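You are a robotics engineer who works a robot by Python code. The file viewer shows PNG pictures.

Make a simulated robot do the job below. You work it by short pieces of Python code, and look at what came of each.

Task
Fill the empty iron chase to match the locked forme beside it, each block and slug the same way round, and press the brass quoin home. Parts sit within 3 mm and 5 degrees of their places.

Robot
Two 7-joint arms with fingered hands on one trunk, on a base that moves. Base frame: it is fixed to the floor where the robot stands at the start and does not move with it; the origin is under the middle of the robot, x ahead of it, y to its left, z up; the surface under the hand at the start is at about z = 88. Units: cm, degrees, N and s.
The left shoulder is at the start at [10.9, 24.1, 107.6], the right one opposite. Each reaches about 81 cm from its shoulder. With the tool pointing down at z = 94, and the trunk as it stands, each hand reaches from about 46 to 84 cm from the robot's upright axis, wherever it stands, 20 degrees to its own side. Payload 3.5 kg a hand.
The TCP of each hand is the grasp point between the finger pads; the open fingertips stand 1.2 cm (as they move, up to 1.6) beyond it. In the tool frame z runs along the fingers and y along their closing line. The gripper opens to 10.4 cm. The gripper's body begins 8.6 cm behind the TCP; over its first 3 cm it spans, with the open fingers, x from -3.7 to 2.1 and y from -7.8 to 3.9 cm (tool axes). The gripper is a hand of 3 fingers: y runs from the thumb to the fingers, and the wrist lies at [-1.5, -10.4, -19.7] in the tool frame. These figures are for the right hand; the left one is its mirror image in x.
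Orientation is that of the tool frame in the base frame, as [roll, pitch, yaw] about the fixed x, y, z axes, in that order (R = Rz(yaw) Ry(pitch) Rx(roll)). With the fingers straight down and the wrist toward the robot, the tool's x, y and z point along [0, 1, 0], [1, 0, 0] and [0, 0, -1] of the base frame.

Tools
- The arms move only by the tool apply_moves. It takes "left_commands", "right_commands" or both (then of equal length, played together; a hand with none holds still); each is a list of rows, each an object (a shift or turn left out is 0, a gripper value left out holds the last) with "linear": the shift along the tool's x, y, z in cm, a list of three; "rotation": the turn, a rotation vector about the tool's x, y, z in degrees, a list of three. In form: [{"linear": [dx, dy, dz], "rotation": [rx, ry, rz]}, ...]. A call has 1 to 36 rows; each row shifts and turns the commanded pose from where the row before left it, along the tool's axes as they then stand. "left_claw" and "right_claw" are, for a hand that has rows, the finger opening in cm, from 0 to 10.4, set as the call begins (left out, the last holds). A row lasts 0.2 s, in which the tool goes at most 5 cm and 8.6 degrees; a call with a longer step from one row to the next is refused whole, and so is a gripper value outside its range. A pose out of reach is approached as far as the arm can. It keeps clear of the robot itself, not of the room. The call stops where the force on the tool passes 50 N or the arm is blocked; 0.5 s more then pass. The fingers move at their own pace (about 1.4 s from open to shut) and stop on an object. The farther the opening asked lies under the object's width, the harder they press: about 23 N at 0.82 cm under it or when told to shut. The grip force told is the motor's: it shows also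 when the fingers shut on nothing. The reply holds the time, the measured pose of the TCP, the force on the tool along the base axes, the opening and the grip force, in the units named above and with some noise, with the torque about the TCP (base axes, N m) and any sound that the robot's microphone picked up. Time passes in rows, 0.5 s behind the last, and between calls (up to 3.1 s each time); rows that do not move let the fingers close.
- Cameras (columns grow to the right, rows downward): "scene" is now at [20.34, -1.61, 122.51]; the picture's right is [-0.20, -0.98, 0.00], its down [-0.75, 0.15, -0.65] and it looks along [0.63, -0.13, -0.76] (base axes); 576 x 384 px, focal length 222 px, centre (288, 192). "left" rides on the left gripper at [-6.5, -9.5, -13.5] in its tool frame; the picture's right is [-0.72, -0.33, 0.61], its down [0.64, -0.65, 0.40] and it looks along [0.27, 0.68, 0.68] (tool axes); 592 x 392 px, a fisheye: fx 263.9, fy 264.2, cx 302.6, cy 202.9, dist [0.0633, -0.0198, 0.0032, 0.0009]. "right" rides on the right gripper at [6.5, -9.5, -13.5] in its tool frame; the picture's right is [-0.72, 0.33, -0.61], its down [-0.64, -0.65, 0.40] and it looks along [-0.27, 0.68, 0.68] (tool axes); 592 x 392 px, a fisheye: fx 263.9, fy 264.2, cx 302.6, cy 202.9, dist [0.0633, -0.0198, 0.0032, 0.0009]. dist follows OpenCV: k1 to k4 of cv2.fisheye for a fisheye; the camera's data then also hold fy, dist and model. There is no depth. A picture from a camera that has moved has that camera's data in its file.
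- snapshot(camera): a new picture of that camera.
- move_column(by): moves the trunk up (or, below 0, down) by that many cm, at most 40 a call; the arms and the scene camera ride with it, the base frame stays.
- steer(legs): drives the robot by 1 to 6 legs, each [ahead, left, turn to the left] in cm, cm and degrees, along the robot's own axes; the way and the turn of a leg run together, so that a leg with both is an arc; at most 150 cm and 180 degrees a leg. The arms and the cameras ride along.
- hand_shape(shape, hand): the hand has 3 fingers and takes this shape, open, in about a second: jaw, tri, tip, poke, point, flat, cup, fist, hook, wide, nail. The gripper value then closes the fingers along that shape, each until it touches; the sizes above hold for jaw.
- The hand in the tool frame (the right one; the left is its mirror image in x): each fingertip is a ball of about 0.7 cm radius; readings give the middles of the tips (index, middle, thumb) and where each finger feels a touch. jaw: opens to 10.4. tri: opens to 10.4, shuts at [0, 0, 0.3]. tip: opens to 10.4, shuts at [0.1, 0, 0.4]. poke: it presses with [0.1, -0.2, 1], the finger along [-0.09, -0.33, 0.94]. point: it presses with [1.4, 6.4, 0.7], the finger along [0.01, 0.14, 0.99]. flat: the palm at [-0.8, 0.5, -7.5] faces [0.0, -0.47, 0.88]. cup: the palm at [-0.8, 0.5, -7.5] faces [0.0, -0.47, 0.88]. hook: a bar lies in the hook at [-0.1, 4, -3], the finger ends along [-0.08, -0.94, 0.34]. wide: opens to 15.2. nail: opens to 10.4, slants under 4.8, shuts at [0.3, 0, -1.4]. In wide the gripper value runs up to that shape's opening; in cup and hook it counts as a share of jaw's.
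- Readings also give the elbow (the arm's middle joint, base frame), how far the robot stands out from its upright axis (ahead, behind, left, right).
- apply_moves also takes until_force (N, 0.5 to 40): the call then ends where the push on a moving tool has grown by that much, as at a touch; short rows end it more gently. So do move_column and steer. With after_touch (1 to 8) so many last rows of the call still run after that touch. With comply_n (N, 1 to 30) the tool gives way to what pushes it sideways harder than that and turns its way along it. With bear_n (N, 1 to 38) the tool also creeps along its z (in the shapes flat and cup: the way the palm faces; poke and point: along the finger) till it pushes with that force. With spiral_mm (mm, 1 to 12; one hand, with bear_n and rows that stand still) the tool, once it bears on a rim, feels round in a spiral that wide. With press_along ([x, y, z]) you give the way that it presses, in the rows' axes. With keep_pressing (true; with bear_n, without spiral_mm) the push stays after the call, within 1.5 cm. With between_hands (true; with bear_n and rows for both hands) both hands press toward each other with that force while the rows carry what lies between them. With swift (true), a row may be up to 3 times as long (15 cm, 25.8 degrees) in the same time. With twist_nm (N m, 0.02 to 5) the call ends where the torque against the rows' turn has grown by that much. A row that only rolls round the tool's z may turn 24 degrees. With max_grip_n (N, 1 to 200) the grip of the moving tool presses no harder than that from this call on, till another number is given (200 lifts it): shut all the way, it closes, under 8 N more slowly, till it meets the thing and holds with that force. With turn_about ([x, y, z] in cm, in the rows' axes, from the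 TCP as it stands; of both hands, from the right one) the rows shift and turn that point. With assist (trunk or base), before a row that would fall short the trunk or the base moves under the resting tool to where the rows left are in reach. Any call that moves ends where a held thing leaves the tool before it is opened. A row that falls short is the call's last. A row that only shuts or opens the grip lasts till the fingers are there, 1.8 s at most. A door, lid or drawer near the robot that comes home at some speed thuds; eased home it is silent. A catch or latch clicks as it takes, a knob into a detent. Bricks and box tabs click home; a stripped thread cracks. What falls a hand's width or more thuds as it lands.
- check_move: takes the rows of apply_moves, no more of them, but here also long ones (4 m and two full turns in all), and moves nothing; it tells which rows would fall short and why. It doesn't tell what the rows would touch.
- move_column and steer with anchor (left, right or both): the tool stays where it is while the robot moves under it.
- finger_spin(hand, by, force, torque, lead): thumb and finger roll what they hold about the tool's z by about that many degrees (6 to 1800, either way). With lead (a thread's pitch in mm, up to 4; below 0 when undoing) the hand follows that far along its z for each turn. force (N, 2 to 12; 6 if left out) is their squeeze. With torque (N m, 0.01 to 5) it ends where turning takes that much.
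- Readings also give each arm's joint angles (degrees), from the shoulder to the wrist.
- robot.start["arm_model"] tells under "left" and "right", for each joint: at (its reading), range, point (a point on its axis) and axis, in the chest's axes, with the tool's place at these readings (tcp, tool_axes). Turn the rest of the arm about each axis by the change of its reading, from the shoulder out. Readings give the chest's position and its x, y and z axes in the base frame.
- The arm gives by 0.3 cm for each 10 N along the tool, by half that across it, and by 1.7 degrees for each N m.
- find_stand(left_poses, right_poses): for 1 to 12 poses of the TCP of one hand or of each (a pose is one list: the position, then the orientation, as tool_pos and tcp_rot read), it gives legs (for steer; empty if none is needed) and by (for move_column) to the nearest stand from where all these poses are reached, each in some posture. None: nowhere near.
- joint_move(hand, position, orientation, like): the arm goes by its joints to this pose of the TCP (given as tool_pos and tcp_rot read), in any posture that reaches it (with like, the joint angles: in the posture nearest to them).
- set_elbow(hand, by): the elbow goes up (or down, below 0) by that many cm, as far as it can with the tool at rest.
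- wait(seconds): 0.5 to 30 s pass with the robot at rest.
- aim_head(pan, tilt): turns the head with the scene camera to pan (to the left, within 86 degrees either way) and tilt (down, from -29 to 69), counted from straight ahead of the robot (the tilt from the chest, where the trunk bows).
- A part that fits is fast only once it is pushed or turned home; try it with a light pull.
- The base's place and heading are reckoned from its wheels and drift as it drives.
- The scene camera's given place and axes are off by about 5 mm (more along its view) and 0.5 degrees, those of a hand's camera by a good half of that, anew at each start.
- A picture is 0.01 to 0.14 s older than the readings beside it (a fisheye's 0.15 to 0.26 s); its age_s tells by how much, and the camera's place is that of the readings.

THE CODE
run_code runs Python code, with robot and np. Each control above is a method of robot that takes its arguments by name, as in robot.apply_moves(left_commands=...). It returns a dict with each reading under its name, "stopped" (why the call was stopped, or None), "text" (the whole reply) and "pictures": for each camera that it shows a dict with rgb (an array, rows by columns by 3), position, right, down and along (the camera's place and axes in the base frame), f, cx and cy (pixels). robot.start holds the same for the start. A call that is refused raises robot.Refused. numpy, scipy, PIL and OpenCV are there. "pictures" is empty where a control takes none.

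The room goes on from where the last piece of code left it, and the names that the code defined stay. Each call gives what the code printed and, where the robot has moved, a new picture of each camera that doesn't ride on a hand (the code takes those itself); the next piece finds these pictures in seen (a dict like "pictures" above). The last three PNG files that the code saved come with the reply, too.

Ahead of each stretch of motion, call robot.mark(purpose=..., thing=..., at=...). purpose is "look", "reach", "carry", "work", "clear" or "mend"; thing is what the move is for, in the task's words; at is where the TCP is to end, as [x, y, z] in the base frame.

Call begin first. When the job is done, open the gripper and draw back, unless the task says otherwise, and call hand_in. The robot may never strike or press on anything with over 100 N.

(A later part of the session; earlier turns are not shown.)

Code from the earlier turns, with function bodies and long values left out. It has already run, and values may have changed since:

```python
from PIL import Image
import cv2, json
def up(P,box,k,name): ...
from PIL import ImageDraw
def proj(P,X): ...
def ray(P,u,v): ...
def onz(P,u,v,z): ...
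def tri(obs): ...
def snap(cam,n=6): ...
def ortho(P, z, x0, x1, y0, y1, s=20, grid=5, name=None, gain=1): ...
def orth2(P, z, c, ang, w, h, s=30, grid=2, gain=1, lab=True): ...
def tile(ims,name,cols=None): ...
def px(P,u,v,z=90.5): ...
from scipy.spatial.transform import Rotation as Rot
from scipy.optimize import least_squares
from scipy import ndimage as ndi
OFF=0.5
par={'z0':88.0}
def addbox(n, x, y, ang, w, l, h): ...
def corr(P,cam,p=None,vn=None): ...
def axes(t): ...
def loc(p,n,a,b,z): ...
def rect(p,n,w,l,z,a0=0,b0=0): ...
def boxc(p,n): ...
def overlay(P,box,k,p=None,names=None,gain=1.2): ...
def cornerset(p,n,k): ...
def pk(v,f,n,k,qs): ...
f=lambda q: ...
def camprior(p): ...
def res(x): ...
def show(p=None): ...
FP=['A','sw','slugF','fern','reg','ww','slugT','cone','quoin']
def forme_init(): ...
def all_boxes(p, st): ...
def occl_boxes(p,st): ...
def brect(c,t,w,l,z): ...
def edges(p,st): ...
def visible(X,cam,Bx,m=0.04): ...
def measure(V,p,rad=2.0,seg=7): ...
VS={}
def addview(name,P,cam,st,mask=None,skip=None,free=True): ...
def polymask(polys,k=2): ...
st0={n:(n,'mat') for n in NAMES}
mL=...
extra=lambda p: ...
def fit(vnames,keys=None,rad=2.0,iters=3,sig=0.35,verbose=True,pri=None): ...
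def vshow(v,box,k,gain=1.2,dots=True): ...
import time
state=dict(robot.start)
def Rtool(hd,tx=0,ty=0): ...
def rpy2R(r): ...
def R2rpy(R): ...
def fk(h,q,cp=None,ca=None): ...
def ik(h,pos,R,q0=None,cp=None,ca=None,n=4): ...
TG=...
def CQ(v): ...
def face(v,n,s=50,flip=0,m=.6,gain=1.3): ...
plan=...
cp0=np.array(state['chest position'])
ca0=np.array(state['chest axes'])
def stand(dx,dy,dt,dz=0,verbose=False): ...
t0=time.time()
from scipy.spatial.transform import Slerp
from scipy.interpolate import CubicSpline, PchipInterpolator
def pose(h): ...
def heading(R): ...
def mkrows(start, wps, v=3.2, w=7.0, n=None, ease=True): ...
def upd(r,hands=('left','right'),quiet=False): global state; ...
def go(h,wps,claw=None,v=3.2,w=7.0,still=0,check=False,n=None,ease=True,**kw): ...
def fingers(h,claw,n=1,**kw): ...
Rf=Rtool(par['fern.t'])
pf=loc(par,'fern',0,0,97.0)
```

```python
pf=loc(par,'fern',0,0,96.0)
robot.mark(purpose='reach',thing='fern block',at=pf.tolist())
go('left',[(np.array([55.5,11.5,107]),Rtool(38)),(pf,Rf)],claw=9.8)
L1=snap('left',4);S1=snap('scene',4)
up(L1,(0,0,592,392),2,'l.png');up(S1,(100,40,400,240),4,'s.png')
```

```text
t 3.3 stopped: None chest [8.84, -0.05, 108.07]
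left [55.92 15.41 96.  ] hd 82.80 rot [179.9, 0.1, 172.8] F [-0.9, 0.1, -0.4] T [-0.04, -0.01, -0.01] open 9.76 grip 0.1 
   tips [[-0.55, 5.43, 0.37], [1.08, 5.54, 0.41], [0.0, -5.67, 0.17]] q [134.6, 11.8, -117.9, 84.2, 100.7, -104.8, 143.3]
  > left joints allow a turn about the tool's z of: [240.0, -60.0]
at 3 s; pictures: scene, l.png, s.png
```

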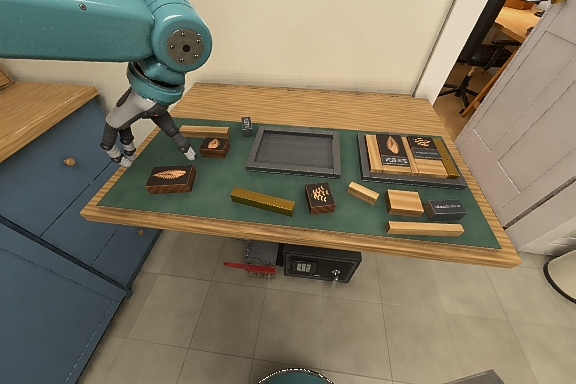

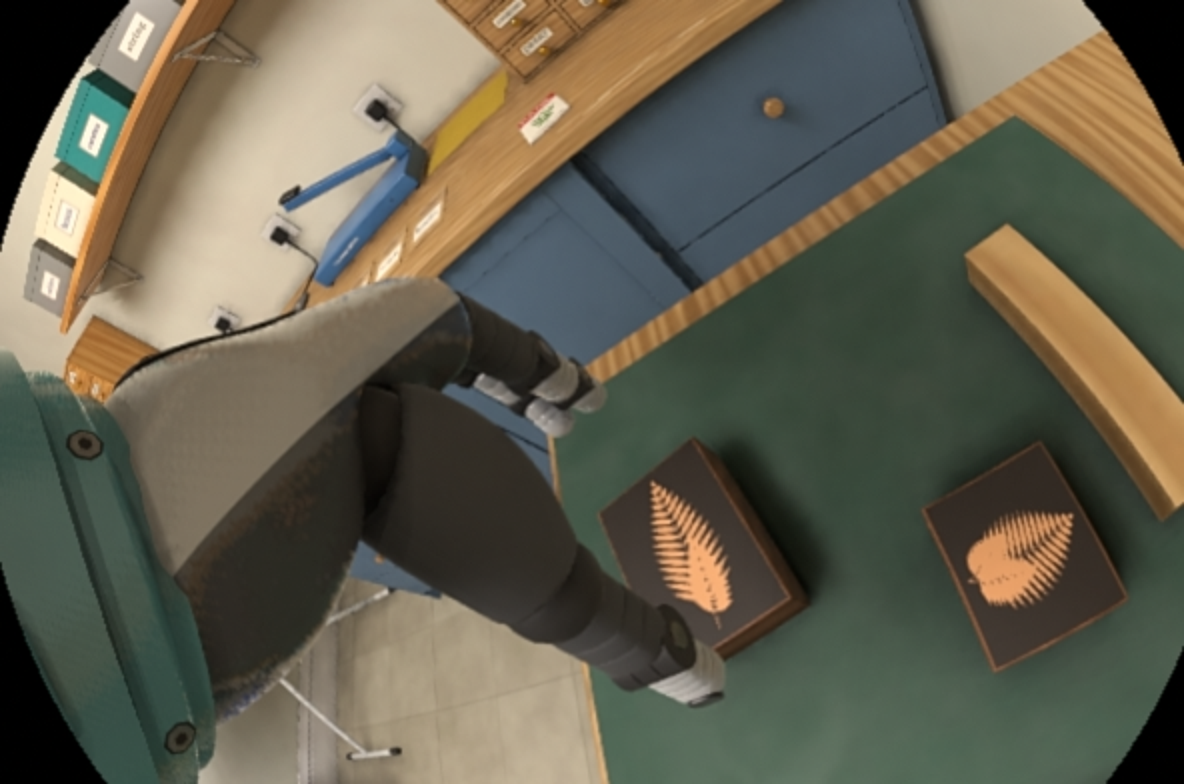

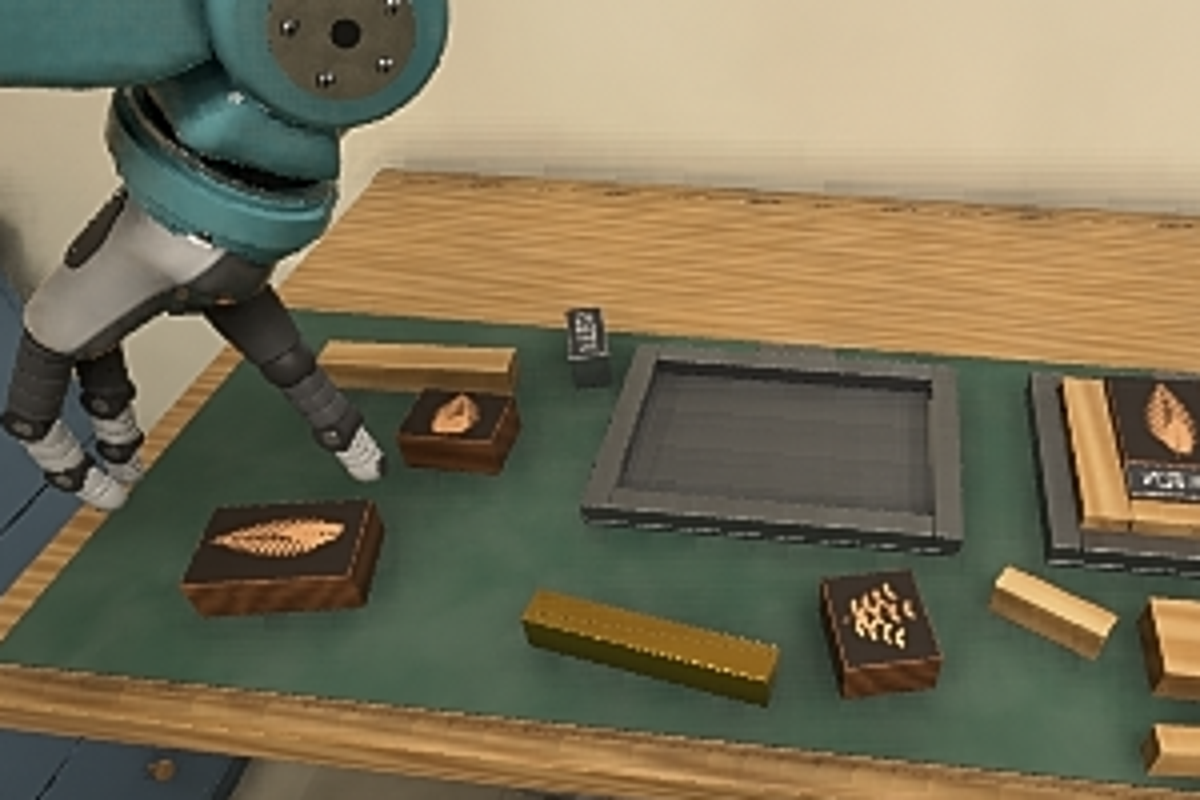

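```python
def sideview(Q,h,name=None,x=0,s=40,y0=-11,y1=11,z0=-13,z1=5,gain=1.3):
    p,R=pose(h);ys=y0+(np.arange(int((y1-y0)*s))+.5)/s;zs=z0+(np.arange(int((z1-z0)*s))+.5)/s
    Y,Z=np.meshgrid(ys,zs);X=p+np.stack([np.full_like(Y,x),Y,Z],-1)@R.T
    uv=proj(Q,X).astype(np.float32);im=cv2.remap(Q['rgb'],uv[...,0]-OFF,uv[...,1]-OFF,cv2.INTER_CUBIC)
    im=Image.fromarray((255*(im/255.)**(1/gain)).astype(np.uint8));d=ImageDraw.Draw(im)
    for y in range(y0,y1+1):
        d.text(((y-y0)*s-3,0),str(y),fill=(255,255,0))
        for z in range(z0,z1+1): u,v=(y-y0)*s,(z-z0)*s;d.ellipse([u-1,v-1,u+1,v+1],fill=(0,255,255))
    for z in range(z0,z1+1): d.text((0,(z-z0)*s-4),str(z),fill=(255,255,0))
    for t in state[h+'_fingertips']:
        u,v=(t[1]-y0)*s,(t[2]-z0)*s;d.ellipse([u-.7*s,v-.7*s,u+.7*s,v+.7*s],outline=(255,0,0))
    if name: im.save(name)
    return im
sideview(corr(S1,'scene'),'left','s.png')
# tie sizes that must be equal
def extra(p):
    r=[]
    for n in('slugF','sw','cone','slugT','ww','leaf'): r.append((p[n+'.w']-p['fern.w'])/.02)
    for n in('slugF','cone','slugT','leaf'): r.append((p[n+'.h']-p['fern.h'])/.02)
    for n in('reg','sw','ww'): r.append((p[n+'.h']-p['A.h'])/.02)
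    r+=[(p['reg.l']-p['A.l'])/.02,(p['leaf.l']-p['cone.l'])/.03]
    for g in(('sw','slugF','fern'),('ww','slugT','cone')):
        r+=[(p['f'+g[i]+'.a']-p['f'+g[2]+'.a'])/.03 for i in(0,1)]
        r+=[(p['f'+g[i+1]+'.b']-p['f'+g[i]+'.b']-(p[g[i]+'.l']+p[g[i+1]+'.l'])/2-.03)/.05 for i in(0,1)]
    return r
addview('L1',L1,'left',st0,mL)
fit(['S0','L0','R0','L1'],rad=3,iters=1);fit(['S0','L0','R0','L1'],rad=1.5,iters=2);show()
vshow('L1',(280,80,592,360),4).save('l.png')
```

```text
S0 332 med|e| 0.18
L0 254 med|e| 0.16
R0 352 med|e| 0.18
L1 103 med|e| 0.08
S0 343 med|e| 0.15
L0 249 med|e| 0.13
R0 332 med|e| 0.15
L1 133 med|e| 0.08
A [71.51, 9.63, 74.24, 2.4, 12.11, 1.87]
leaf [64.29, 6.92, -18.73, 5.65, 4.49, 2.2]
fern [55.87, 15.56, 83.08, 5.66, 8.24, 2.2]
slugF [71.38, -0.85, -90.25, 5.66, 1.99, 2.19]
quoin [46.2, -1.9, 60.83, 1.96, 12.09, 2.1]
cone [44.82, -12.61, -93.29, 5.65, 4.47, 2.19]
sw [44.42, -21.3, -47.34, 5.65, 1.54, 1.87]
ww [40.64, -27.75, -18.92, 5.65, 4.51, 1.86]
slugT [37.58, -33.98, -9.75, 5.66, 3.29, 2.2]
reg [34.79, -28.17, 75.51, 1.35, 12.11, 1.86]
{'z0': 88.47, 'ch.x': 60.16, 'ch.y': -11.5, 'ch.t': -18.78, 'W': 17.31, 'H': 12.25, 'rim': 1.5, 'hr': 1.4, 'hf': 0.4, 'fo.x': 52.12, 'fo.y': -35.05, 'fo.t': -18.71, 'scene.0': -0.01, 'scene.1': 0.04, 'scene.2': -0.3, 'scene.3': -0.19, 'scene.4': -0.17, 'scene.5': 0.08, 'left.0': 0.14, 'left.1': -0.08, 'left.2': 0.63, 'left.3': -0.02, 'left.4': -0.18, 'left.5': -0.07, 'right.0': -0.2, 'right.1': 0.02, 'right.2': -0.62, 'right.3': 0.14, 'right.4': -0.37, 'right.5': 0.11, 'fA.a': -7.45, 'fA.b': 0.02, 'fsw.a': -3.42, 'fsw.b': -5.27, 'fslugF.a': -3.43, 'fslugF.b': -3.48, 'ffern.a': -3.43, 'ffern.b': 1.7, 'freg.a': 0.13, 'freg.b': 0.01, 'fww.a': 3.57, 'fww.b': -3.82, 'fslugT.a': 3.57, 'fslugT.b': 0.13, 'fcone.a':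 3.58, 'fcone.b': 4.05, 'fquoin.a': 8.1, 'fquoin.b': -0.2, 'L1.0': -0.01, 'L1.1': -0.01, 'L1.2': -0.01, 'L1.3': -0.01, 'L1.4': 0.04, 'L1.5': 0.01}
at 3 s; pictures: s.png, l.png
```

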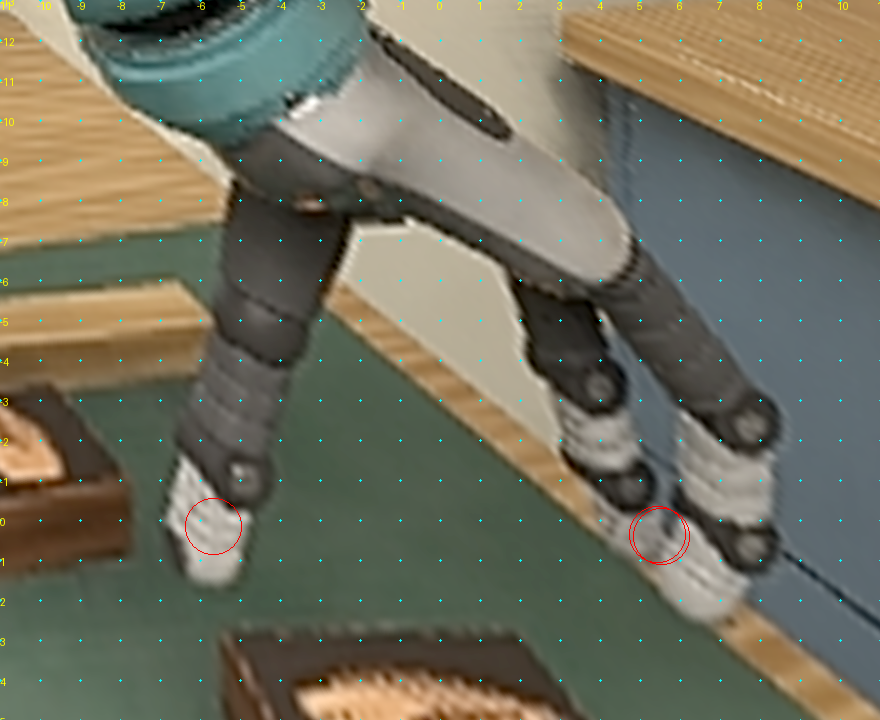

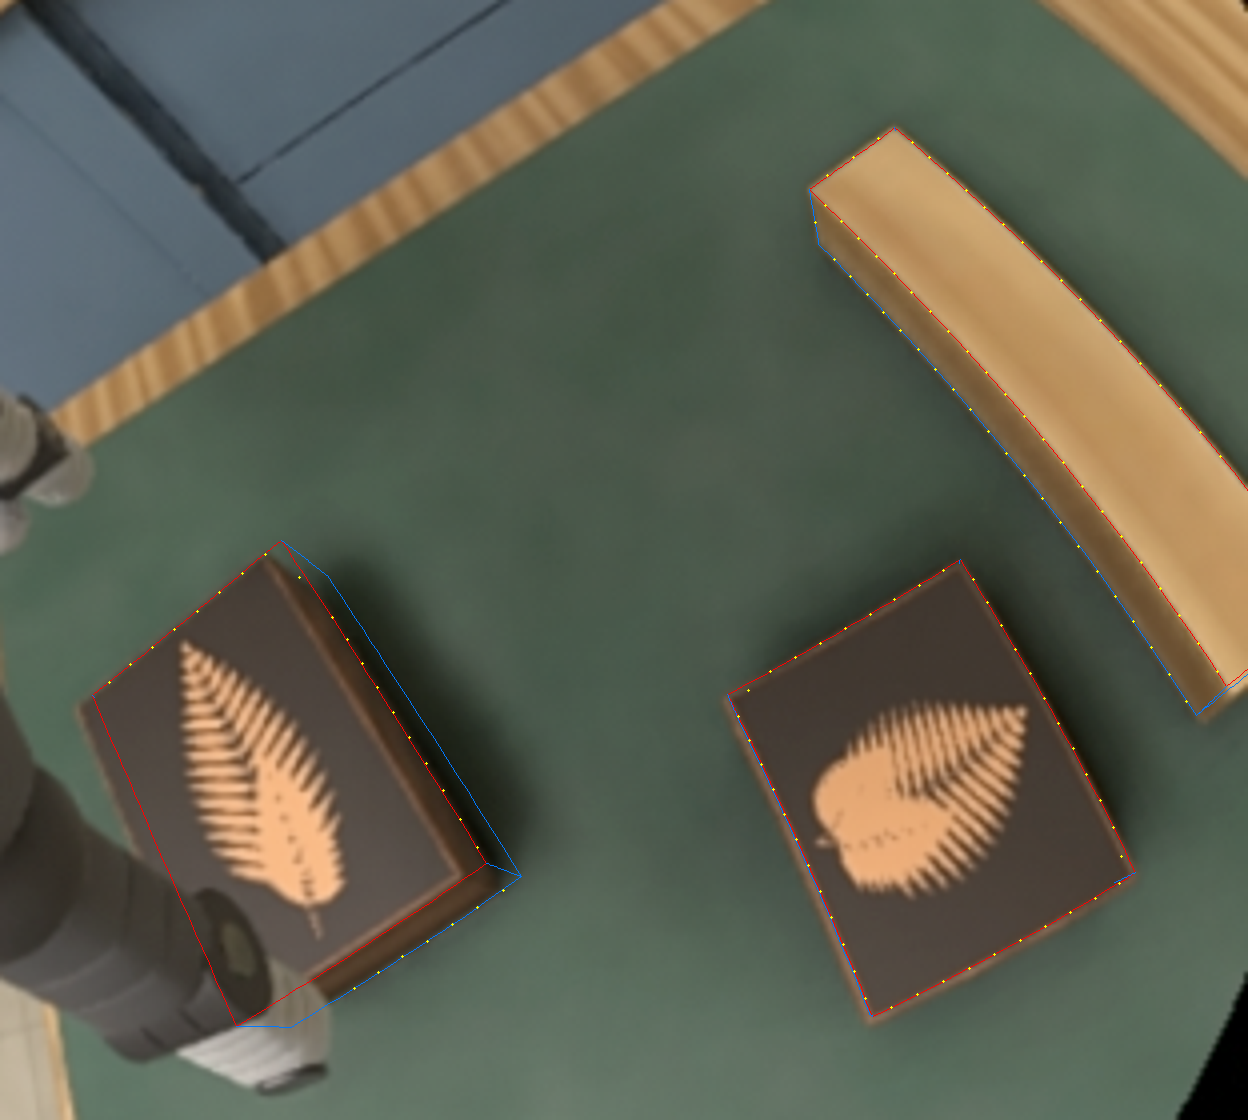

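```python
RIDGE=('fern','leaf','cone','slugF','slugT','ffern','fcone','fslugF','fslugT')
INS=0.045
_edges0=edges
def edges(p,st):
    E,lab=_edges0(p,st);E=E.copy()
    for k in range(0,len(lab),4):
        if lab[k][0] in RIDGE and lab[k][1]=='t':
            T=E[k:k+4,0];d=(np.roll(T,-1,0)-T);d/=np.linalg.norm(d,axis=1,keepdims=True)
            T=T+INS*(d-np.roll(d,1,0));E[k:k+4]=np.stack([T,np.roll(T,-1,0)],1)
    return E,lab
def measure(V,p,rad=2.0,seg=7):
    Q=corr(V['P'],V['cam'],p,V['name']);E,lab=edges(p,V['st']);Bx=occl_boxes(p,V['st'])
    if 'lin' not in V: V['lin']=(V['P']['rgb']/255.)**1.6;V['sp']=[ndi.spline_filter(V['lin'][...,c]) for c in range(3)]
    if 'sp' not in V: V['sp']=[ndi.spline_filter(V['lin'][...,c]) for c in range(3)]
    img=V['lin'];Hh,Ww=img.shape[:2]
    S=[]
    for ei,(e,lb) in enumerate(zip(E,lab)):
        if V.get('skip') and (lb[0] in V['skip'] or lb[:2] in V['skip'] or lb in V['skip']): continue
        if lb[1]=='o' or (lb[0][0]=='f' and lb[0][1:] in FP and lb[1]=='b'): continue
        if ((e-Q['position'])@Q['along']).min()<-2: continue
        q=proj(Q,e);L=np.linalg.norm(q[1]-q[0])
        if L<5: continue
        m=1.5/L;n=max(1,int((L-3)/seg));ts=m+(1-2*m)*(np.arange(n)+.5)/n
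        for t in ts:S.append((ei,t,(1-2*m)/n))
    S=np.array(S);ei=S[:,0].astype(int);t=S[:,1:2];dt=S[:,2:3]
    pt=lambda t:E[ei,0]*(1-t)+E[ei,1]*t
    # nudge points outward so that inset top edges count as seen
    ok=visible(pt(t),Q['position'],Bx)&visible(pt(t-dt/2),Q['position'],Bx)&visible(pt(t+dt/2),Q['position'],Bx)
    dist=np.linalg.norm(pt(t)-Q['position'],axis=1)
    q=proj(Q,pt(t));tg=proj(Q,pt(t+dt/2))-proj(Q,pt(t-dt/2));nr=np.stack([-tg[:,1],tg[:,0]],1);nr/=np.linalg.norm(nr,axis=1,keepdims=True)
    ok&=(q[:,0]>5)&(q[:,0]<Ww-5)&(q[:,1]>5)&(q[:,1]<Hh-5)
    if V['cam']!='scene': ok&=np.hypot(q[:,0]-Q['cx'],q[:,1]-Q['cy'])<285
    if V.get('mask') is not None:
        ok&=~V['mask'][np.clip(q[:,1].astype(int),0,Hh-1),np.clip(q[:,0].astype(int),0,Ww-1)]
    ei,t,q,tg,nr,dist=ei[ok],t[ok],q[ok],tg[ok],nr[ok],dist[ok]
    rid=np.array([lab[e][0] in RIDGE and lab[e][1]=='t' for e in ei],bool)
    keep=np.ones(len(q),bool)
    for i in range(len(q)):
        d=q-q[i];dn=np.abs(d@nr[i]);dl=np.abs(d@np.array([nr[i,1],-nr[i,0]]))
        c=(ei!=ei[i])&(dn<2.2)&(dl<seg*.8)&(np.abs(nr@nr[i])>.9)
        if c.any():
            if lab[ei[i]][1] in 'biv': keep[i]=False
            elif dn[c].max()>0.9 and any(lab[j][1] not in 'biv' for j in ei[c]): keep[i]=False
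    keep&=~(rid&(dist>33))
    ei,t,q,tg,nr,rid,dist=ei[keep],t[keep],q[keep],tg[keep],nr[keep],rid[keep],dist[keep]
    s=np.arange(-rad-1.5,rad+1.51,.125);u=np.linspace(-.5,.5,7)
    G=q[:,None,None,:]+nr[:,None,None,:]*s[None,:,None,None]+tg[:,None,None,:]*u[None,None,:,None]-OFF
    pr=np.stack([ndi.map_coordinates(V['sp'][c],[G[...,1],G[...,0]],order=3,mode='nearest',prefilter=False).mean(2) for c in range(3)],-1)
    g=np.linalg.norm(pr[:,16:-8]-pr[:,8:-16],axis=-1);sc=s[12:-12]
    g2=(pr[:,12:-12,0]-.5*pr[:,24:,0]-.5*pr[:,:-24,0])
    g[rid]=g2[rid]
    j=g.argmax(1);gm=g.max(1);good=(j>1)&(j<len(sc)-2)&(gm>0.012)
    # bottoms and inner feet lie in shadow: weigh them less
    gm=np.minimum(gm,.05)*np.array([.3 if lab[e][1] in 'bi' else 1 for e in ei])
    pos=sc[j]
    return dict(ei=ei[good],t=t[good],uv=(q+nr*pos[:,None])[good],nr=nr[good],g=gm[good],lab=lab)
PK={}
def addpick(v,n,k,qs,org,sc):
    V=VS[v];Q=CQ(v);E,lab=_edges0(par,V['st']);idx=[i for i,l in enumerate(lab) if l[:2]==(n,k)]
    for q in qs:
        uv=np.array(org)+np.array(q)/sc;C=proj(Q,E[idx,0]);PK.setdefault(v,[]).append((idx[np.argmin(np.linalg.norm(C-uv,axis=1))],uv))
def fit(vnames,keys=None,rad=2.0,iters=3,sig=0.35,verbose=True,useedges=True,psig=0.4):
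    if keys is None: keys=[k for k in par if not(k.split('.')[0] in VS and k.split('.')[0] not in vnames)]
    for it in range(iters):
        M={v:measure(VS[v],par,rad) for v in vnames}
        x0=np.array([par[k] for k in keys])
        def res(x,split=False):
            p=dict(par);p.update(zip(keys,x));r=[];cache={}
            for v in vnames:
                V=VS[v];m=M[v];kk=str(V['st'])
                if kk not in cache: cache[kk]=edges(p,V['st'])[0]
                E=cache[kk];Q=corr(V['P'],V['cam'],p,v)
                X=E[m['ei'],0]*(1-m['t'])+E[m['ei'],1]*m['t']
                e=((proj(Q,X)-m['uv'])*m['nr']).sum(1)
                if split: r.append(e); continue
                e=e/sig*np.minimum(1,m['g']/0.05)**.5
                if useedges or v not in PK: r.append(0.6*np.sign(e)*np.sqrt(2*np.log1p(e*e/2)))
                if v in PK: r.append(((proj(Q,E[[i for i,_ in PK[v]],0])-np.array([u for _,u in PK[v]]))/(psig if not useedges else 1.0)).ravel())
            if split: return r
            vp=[p['%s.%d'%(v,i)]/(.04 if i<3 else .1) for v in vnames if v+'.0' in p for i in range(6)]
            return np.concatenate(r+[camprior(p),vp,[(p['z0']-88.2)/.5],(x-x0)/1.5,extra(p)])
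        o=least_squares(res,x0,max_nfev=10);par.update(zip(keys,map(float,o.x)))
    if verbose: print(' '.join('%s:%d/%.2f'%(v,len(e),np.median(np.abs(e))) for v,e in zip(vnames,res(o.x,True))))
    fit.sd=dict(zip(keys,np.sqrt(np.diag(np.linalg.inv(o.jac.T@o.jac)))));fit.M=M
addpick('L1','fern','t',[(268,553),(462,875),(78,707)],(280,80),4)
addpick('L1','fern','b',[(497,888)],(280,80),4)
addpick('L1','leaf','t',[(961,562),(1135,873),(870,1021),(725,699)],(280,80),4)
addpick('L1','A','t',[(895,127),(810,190)],(280,80),4);addpick('L1','A','b',[(820,245),(1197,722)],(280,80),4)
par.update({'fquoin.a':7.6,'fquoin.b':0,'ffern.b':2.05,'fslugF.b':-3.2,'slugF.l':2.4,'fern.l':8.0,'slugT.l':3.1,'fern.h':2.3})
vs=['S0','L0','R0','L1']
fit(vs,rad=1.5,iters=2,useedges=False,psig=.2);fit(vs,rad=1.5,iters=3);show()
im=vshow('L1',(280,80,592,360),4);d=ImageDraw.Draw(im);p,R=pose('left');Q=CQ('L1')
for t in state['left_fingertips']:
    X=p+R@t;q=(proj(Q,X)-[280,80])*4;r=.7*264/np.linalg.norm(X-Q['position'])*4;d.ellipse([q[0]-r,q[1]-r,q[0]+r,q[1]+r],outline=(0,255,0))
im.save('l.png')
```

```text
S0:271/0.14 L0:196/0.12 R0:254/0.12 L1:151/0.26
S0:272/0.12 L0:202/0.12 R0:257/0.11 L1:155/0.02
A [71.26, 9.44, 74.18, 2.35, 11.97, 1.82]
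leaf [64.1, 6.79, -18.7, 5.55, 4.45, 2.35]
fern [55.55, 15.31, 82.89, 5.55, 7.99, 2.35]
slugF [71.1, -1.23, -90.8, 5.55, 2.46, 2.35]
quoin [46.17, -1.95, 60.84, 1.95, 12.0, 2.04]
cone [44.78, -12.55, -93.36, 5.55, 4.45, 2.35]
sw [44.42, -21.19, -47.35, 5.55, 1.55, 1.82]
ww [40.67, -27.57, -18.92, 5.55, 4.47, 1.82]
slugT [37.73, -33.75, -9.9, 5.55, 3.34, 2.35]
reg [34.87, -27.99, 75.49, 1.36, 11.97, 1.82]
{'z0': 88.91, 'ch.x': 60.01, 'ch.y': -11.46, 'ch.t': -18.77, 'W': 17.16, 'H': 12.16, 'rim': 1.49, 'hr': 1.38, 'hf': 0.38, 'fo.x': 52.06, 'fo.y': -34.81, 'fo.t': -18.79, 'scene.0': -0.03, 'scene.1': -0.16, 'scene.2': -0.25, 'scene.3': -0.15, 'scene.4': -0.14, 'scene.5': 0.03, 'left.0': 0.14, 'left.1': 0.03, 'left.2': 0.63, 'left.3': 0.11, 'left.4': -0.12, 'left.5': -0.17, 'right.0': -0.26, 'right.1': -0.01, 'right.2': -0.58, 'right.3': 0.28, 'right.4': -0.33, 'right.5': 0.12, 'fA.a': -7.37, 'fA.b': 0.03, 'fsw.a': -3.13, 'fsw.b': -5.2, 'fslugF.a': -3.13, 'fslugF.b': -3.17, 'ffern.a': -3.13, 'ffern.b': 2.08, 'freg.a': 0.09, 'freg.b': 0.0, 'fww.a': 3.53, 'fww.b': -3.74, 'fslugT.a': 3.53, 'fslugT.b': 0.19, 'fcone.a': 3.53, 'fcone.b': 4.11, 'fquoin.a': 7.57, 'fquoin.b': -0.09, 'L1.0': -0.01, 'L1.1': -0.01, 'L1.2': -0.01, 'L1.3': -0.03, 'L1.4': 0.0, 'L1.5': 0.01}
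at 3 s; pictures: l.png
```

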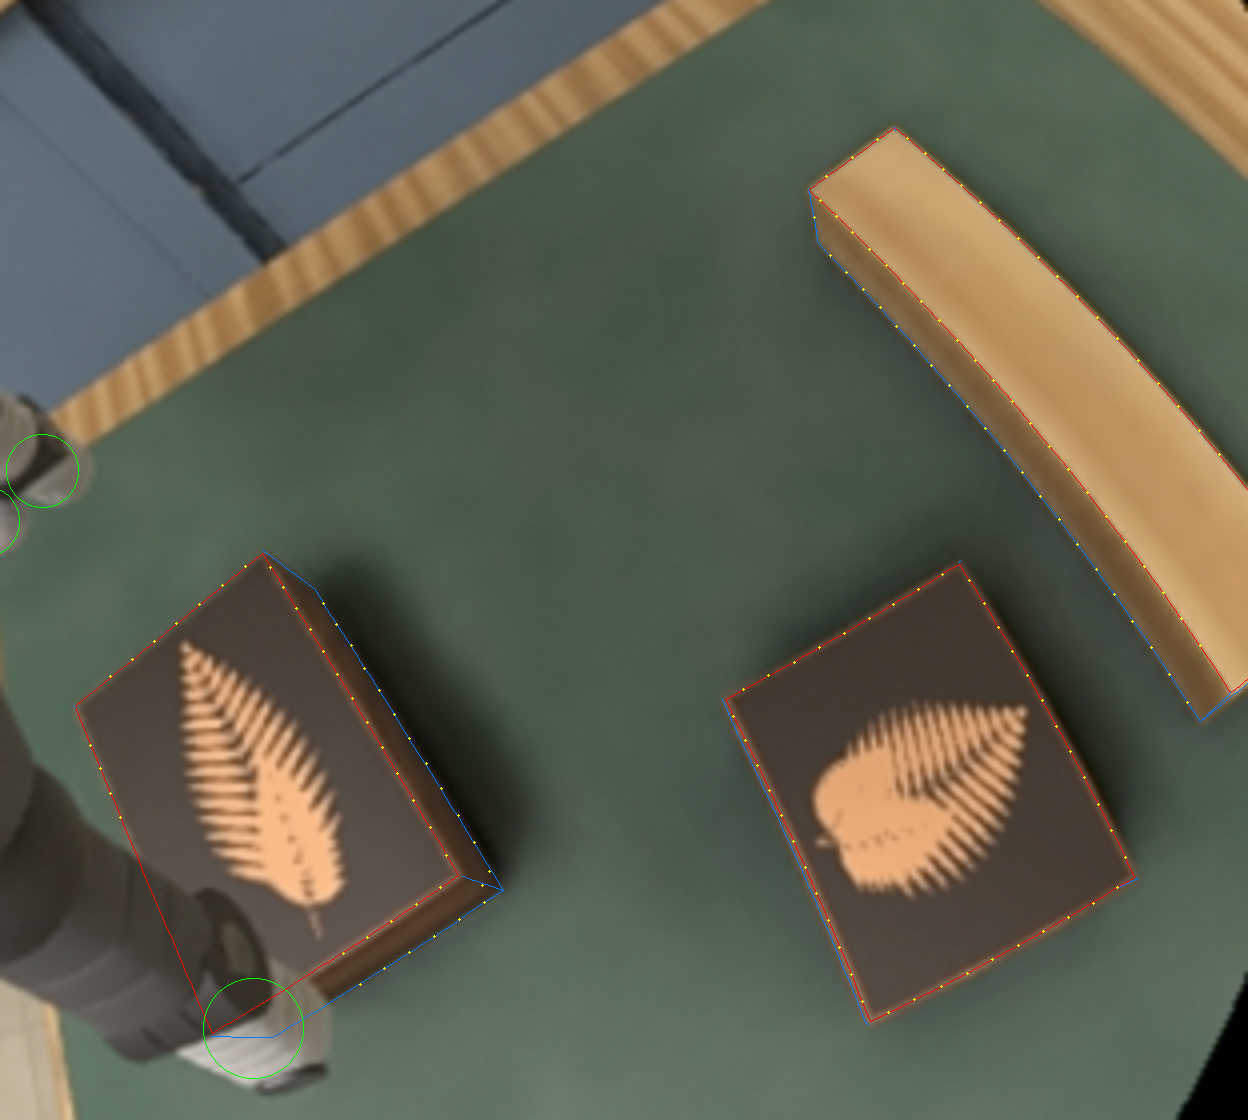

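```python
Rf=Rtool(par['fern.t']);pg=loc(par,'fern',0.12,0.05,90.8)
robot.mark(purpose='reach',thing='fern block',at=pg.tolist())
go('left',[(pg,Rf)],v=1.6,until_force=6)
if not state['stopped']:
    fingers('left',6.5,max_grip_n=15)
L2=snap('left',4);S2=snap('scene',4)
up(L2,(200,100,592,392),3,'l.png');sideview(corr(S2,'scene'),'left','s.png')
```

```text
t 5.8 stopped: None chest [9.01, -0.0, 108.03]
left [55.8  15.37 90.67] hd 83.10 rot [179.9, 0.1, 173.1] F [0.5, -0.4, 1.1] T [0.0, 0.01, 0.02] open 9.76 grip 0.0 
   tips [[-0.55, 5.43, 0.37], [1.08, 5.54, 0.41], [0.0, -5.67, 0.17]] q [129.3, 11.7, -119.5, 86.5, 97.6, -101.2, 148.2]
  > left joints allow a turn about the tool's z of: [290.0, -50.0]
t 7.1 stopped: None chest [9.01, -0.0, 108.03]
left [55.8  15.34 90.68] hd 83.10 rot [180.0, 0.1, 173.1] F [0.9, 0.0, -0.2] T [-0.03, 0.04, 0.01] open 7.79 grip 14.6 
   tips [[-0.62, 4.48, 0.47], [1.1, 4.45, 0.38], [-0.04, -4.42, 0.4]] q [129.3, 11.7, -119.5, 86.5, 97.6, -101.2, 148.2]
  > left_mean force: [0.12, 0.02, -0.1]
  > left_touch: [[-0.57, 4.05, 0.38], [1.08, 4.01, 0.43], [-0.02, -3.89, 0.48]]
  > right_mean force: [-0.2, -0.08, -0.02]
  > left joints allow a turn about the tool's z of: [290.0, -50.0]
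at 7 s; pictures: scene, l.png, s.png
```

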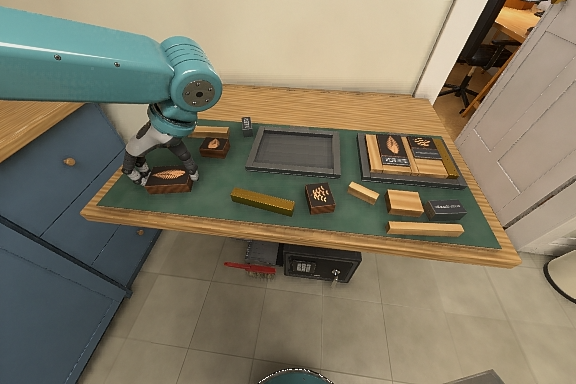

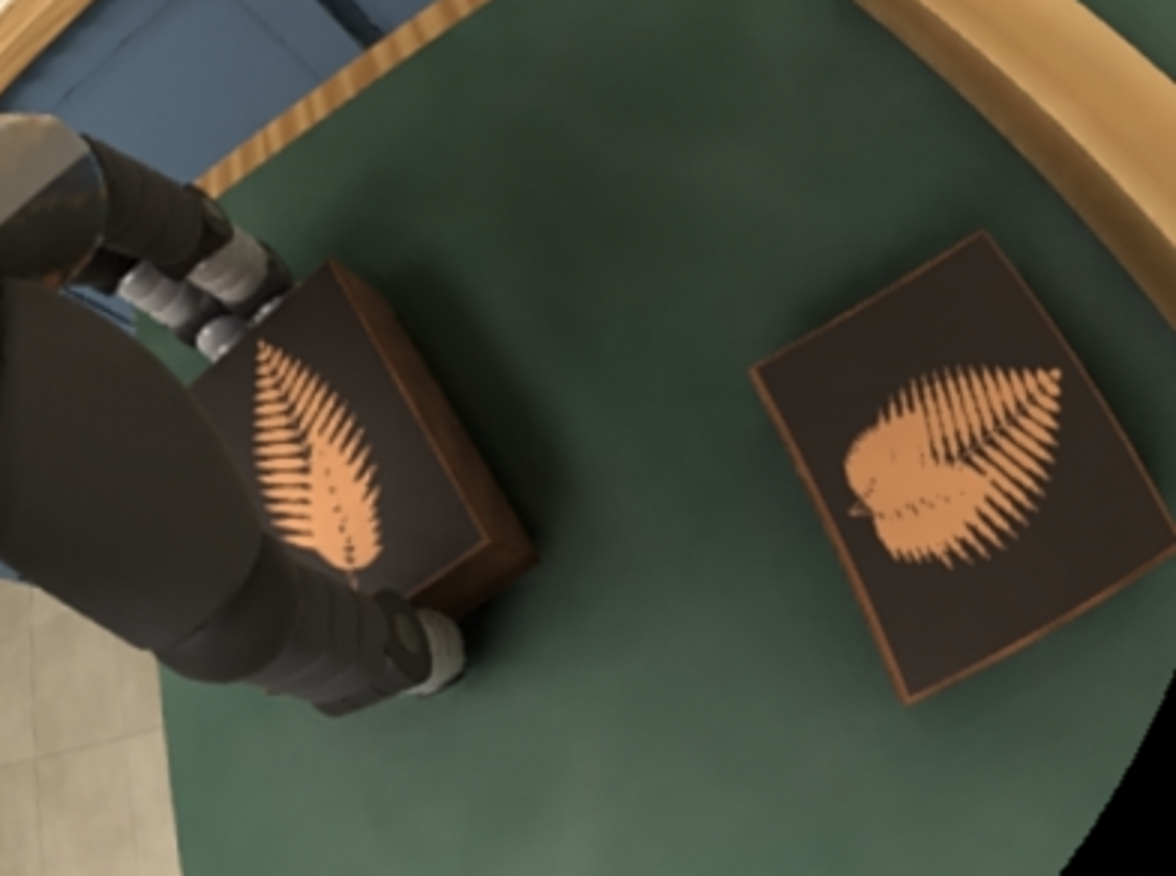

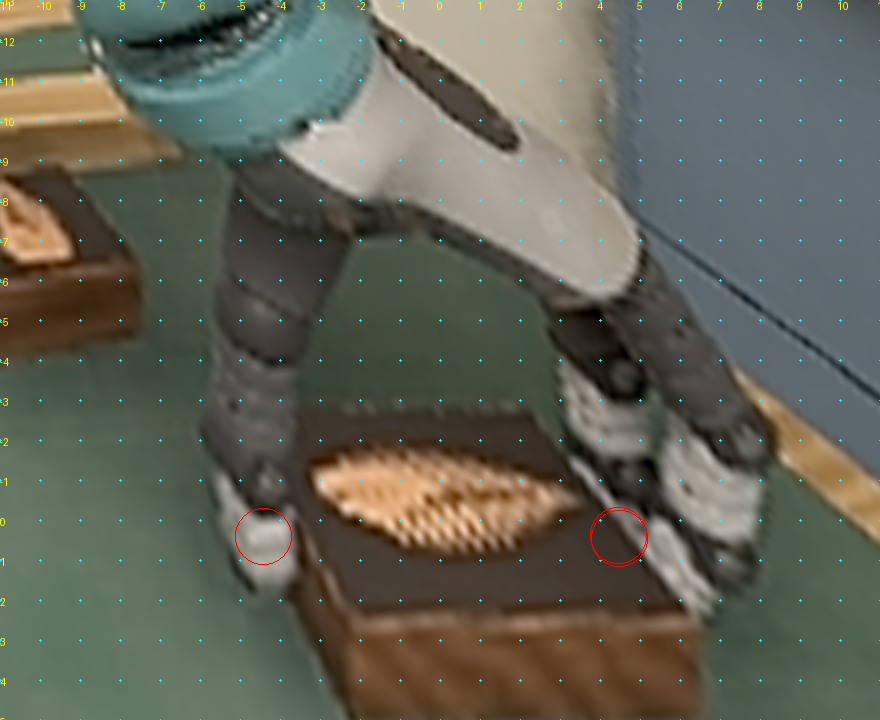

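```python
def handmask(P,h,grow=1.0):
    Q=corr(P,h);p,R=pose(h);sx=1 if h=='right' else -1;tp=np.array(state[h+'_fingertips'])
    m=np.zeros((392,592),np.uint8)
    def caps(a,ra,b,rb):
        for s in np.linspace(0,1,14):
            X=p+R@(np.array(a)*(1-s)+np.array(b)*s);r=(ra*(1-s)+rb*s)*grow
            d=X-Q['position'];D=np.linalg.norm(d);d/=D;u=np.cross(d,[0,0,1.]);u/=np.linalg.norm(u);v=np.cross(d,u)
            ph=np.linspace(0,2*np.pi,20)[:,None];rr=r/np.sqrt(max(1-(r/D)**2,.05))
            cv2.fillConvexPoly(m,cv2.convexHull(np.round(proj(Q,X+rr*(np.cos(ph)*u+np.sin(ph)*v))).astype(np.int32)),1)
    t=tp[2];k=np.array([t[0],t[1]*.55-2.2,-2.6])
    caps([0,-4.2,-8.5],2.1,k,1.3);caps(k,1.3,t+[0,0,.3],1.05)
    for t in tp[:2]:
        k=np.array([t[0]*1.4,t[1]*.5+3.6,-2.2]);caps([t[0]*1.5,3.3,-6.5],1.4,k,1.2);caps(k,1.2,t+[0,0,.2],1.0)
    caps([0,-4,-10],3,[0,3,-7],2.2)
    m=m>0
    base=polymask([[(0,300),(440,260),(480,300),(480,370),(380,540),(260,700),(200,784),(0,784)]])
    return m|(base if h=='left' else base[:,::-1])
def newkey(n,key,frm):
    for k in 'xyt': par[key+'.'+k]=par[frm+'.'+k]
cur=dict(st0)
newkey('fern','fern1','fern');cur['fern']=('fern1','mat')
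addview('L2',L2,'left',cur,handmask(L2,'left'))
TOUCH=[]   # (key, pose, y of the part's middle in the tool)
TOUCH.append(('fern1',pose('left'),(4.03-3.89)/2))
_extra0=extra
def extra(p):
    r=_extra0(p)
    for key,(pp,R),y in TOUCH:
        r.append((((np.array([p[key+'.x'],p[key+'.y'],pp[2]])-pp)@R)[1]-y)/.04)
    return r
VS['L1']['mask']=mL
addpick('L2','fern','t',[(331,260),(487,540)],(200,100),3);addpick('L2','fern','b',[(540,560)],(200,100),3)
addpick('L2','leaf','t',[(983,232),(753,371),(908,702)],(200,100),3)
vs=['S0','L0','R0','L1','L2']
fit(vs,rad=1.5,iters=1,useedges=False,psig=.3);PK.clear();fit(vs,rad=1.5,iters=2);show();print({k:round(v,3) for k,v in fit.sd.items() if k.startswith(('z0','left','right'))})
im=vshow('L2',(200,100,592,392),3);im.save('l.png')
Image.fromarray(np.where(VS['L2']['mask'][...,None],L2['rgb']//2+np.uint8([100,0,0]),L2['rgb'])).save('m.png')
```

```text
S0:269/0.12 L0:202/0.12 R0:255/0.12 L1:155/0.33 L2:131/0.22
S0:277/0.12 L0:204/0.11 R0:255/0.12 L1:155/0.02 L2:157/0.01
A [71.22, 9.45, 74.24, 2.34, 11.98, 1.82]
leaf [64.08, 6.82, -18.68, 5.53, 4.43, 2.35]
fern [55.55, 15.32, 83.01, 5.54, 8.0, 2.35]
slugF [71.05, -1.21, -90.97, 5.54, 2.45, 2.35]
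quoin [46.16, -1.92, 60.89, 1.94, 11.98, 2.04]
cone [44.78, -12.5, -93.32, 5.54, 4.43, 2.35]
sw [44.42, -21.13, -47.35, 5.53, 1.55, 1.82]
ww [40.68, -27.5, -18.91, 5.54, 4.46, 1.82]
slugT [37.74, -33.65, -9.82, 5.54, 3.34, 2.35]
reg [34.89, -27.93, 75.53, 1.35, 11.98, 1.82]
{'z0': 88.98, 'ch.x': 60.0, 'ch.y': -11.42, 'ch.t': -18.77, 'W': 17.12, 'H': 12.14, 'rim': 1.49, 'hr': 1.38, 'hf': 0.37, 'fo.x': 52.06, 'fo.y': -34.73, 'fo.t': -18.77, 'scene.0': -0.06, 'scene.1': -0.2, 'scene.2': -0.23, 'scene.3': -0.15, 'scene.4': -0.15, 'scene.5': 0.03, 'left.0': 0.18, 'left.1': 0.07, 'left.2': 0.6, 'left.3': 0.14, 'left.4': -0.19, 'left.5': -0.17, 'right.0': -0.3, 'right.1': -0.07, 'right.2': -0.58, 'right.3': 0.28, 'right.4': -0.32, 'right.5': 0.12, 'fA.a': -7.35, 'fA.b': 0.03, 'fsw.a': -3.12, 'fsw.b': -5.19, 'fslugF.a': -3.12, 'fslugF.b': -3.16, 'ffern.a': -3.12, 'ffern.b': 2.09, 'freg.a': 0.1, 'freg.b': 0.01, 'fww.a': 3.52, 'fww.b': -3.74, 'fslugT.a': 3.52, 'fslugT.b': 0.19, 'fcone.a': 3.52, 'fcone.b': 4.11, 'fquoin.a': 7.55, 'fquoin.b': -0.11, 'L1.0': -0.0, 'L1.1': 0.03, 'L1.2': 0.0, 'L1.3': 0.04, 'L1.4': -0.01, 'L1.5': 0.04, 'fern1.x': 55.56, 'fern1.y': 15.44, 'fern1.t': 83.45, 'L2.0': -0.0, 'L2.1': -0.04, 'L2.2': -0.02, 'L2.3': -0.03, 'L2.4': 0.02, 'L2.5': -0.05}
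{'z0': np.float64(0.179), 'left.0': np.float64(0.132), 'left.1': np.float64(0.102), 'left.2': np.float64(0.128), 'left.3': np.float64(0.127), 'left.4': np.float64(0.143), 'left.5': np.float64(0.132), 'right.0': np.float64(0.159), 'right.1': np.float64(0.148), 'right.2': np.float64(0.143), 'right.3': np.float64(0.155), 'right.4': np.float64(0.148), 'right.5': np.float64(0.13)}
at 7 s; pictures: l.png, m.png
```

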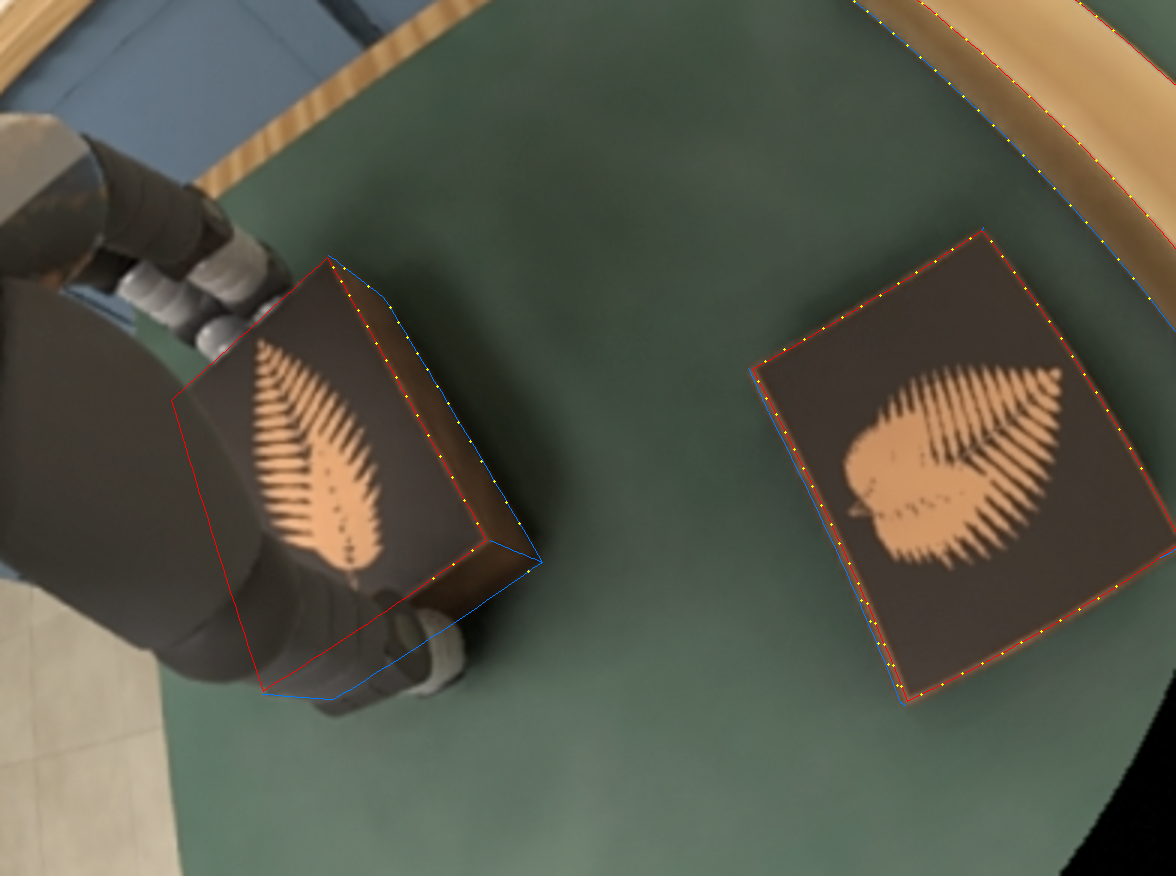

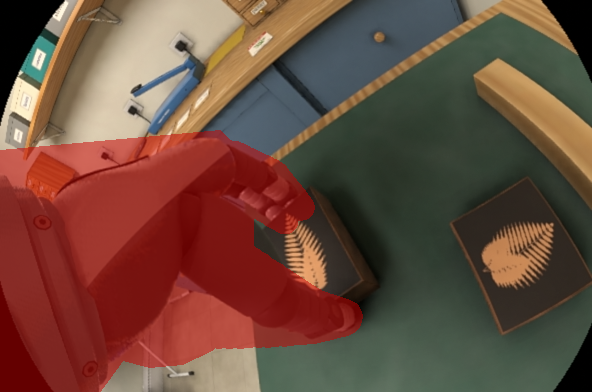

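```python
HOLD={}
def sethold(h,n,key,zb):
    p,R=pose(h);A,B=axes(par[key+'.t'])
    HOLD[h]=dict(n=n,p=R.T@(np.array([par[key+'.x'],par[key+'.y'],zb])-p),R=R.T@np.stack([A,B,[0,0,1]],1))
    print('part bottom middle in tool',HOLD[h]['p'].round(2))
def toolfor(h,a,b,hgt,dt=0):
    # tool pose that puts the held part's bottom middle at chase (a,b), hgt over the chase floor
    A,B=axes(par['ch.t']+dt);Rp=np.stack([A,B,[0,0,1]],1);R=Rp@HOLD[h]['R'].T
    return loc(par,'ch',a,b,par['z0']+par['hf']+hgt)-R@HOLD[h]['p'],R
def tochase(X):
    A,B=axes(par['ch.t']);d=np.asarray(X)-[par['ch.x'],par['ch.y'],par['z0']+par['hf']];return np.array([d@A,d@B,d[2]])
def held(h):
    p,R=pose(h);Rp=R@HOLD[h]['R'];return tochase(p+R@HOLD[h]['p']).round(2),round((heading(Rp)-par['ch.t']+90)%180-90,2)
sethold('left','fern','fern1',par['z0'])
p,R=pose('left');T=toolfor('left',-3.12,1.6,2.2)
robot.mark(purpose='carry',thing='fern block',at=T[0].tolist())
wps=[(p+[0,0,3],R),(p+[1.5,-4,6],Rtool(65)),(T[0]+[-1,3,3.5],Rtool(-5)),T]
go('left',wps,check=True)
go('left',wps)
print(held('left'))
L3=snap('left',4);S3=snap('scene',4)
up(L3,(200,40,592,392),3,'l.png')
```

```text
part bottom middle in tool [0.25 0.07 1.7 ]
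18 every row is in reach
left fingertips at the last pose, as now bent (base frame): [[66.3, -11.3, 92.9], [66.8, -9.7, 92.9], [58.1, -7.8, 93.0]]
t 9.0 stopped: stopped in row 8 (left hand): the held thing left the tool; the commanded pose is now the measured one chest [9.01, -0.0, 108.01]
left [57.94  9.33 96.87] hd 57.10 rot [179.9, -0.3, 147.1] F [-0.4, -0.2, 0.4] T [-0.01, 0.02, -0.01] open 6.65 grip 0.0 
   tips [[-0.54, 3.95, 0.5], [1.1, 4.01, 0.4], [-0.02, -4.0, 0.23]] q [134.1, 7.8, -113.2, 84.1, 91.6, -98.3, 124.7]
  > left joints allow a turn about the tool's z of: [200.0, -60.0]
  > stopped in row 8 (left hand): the held thing left the tool; the commanded pose is now the measured one
(array([-19.11,  -8.85,   5.82]), np.float64(76.22))
at 9 s; pictures: scene, l.png
```

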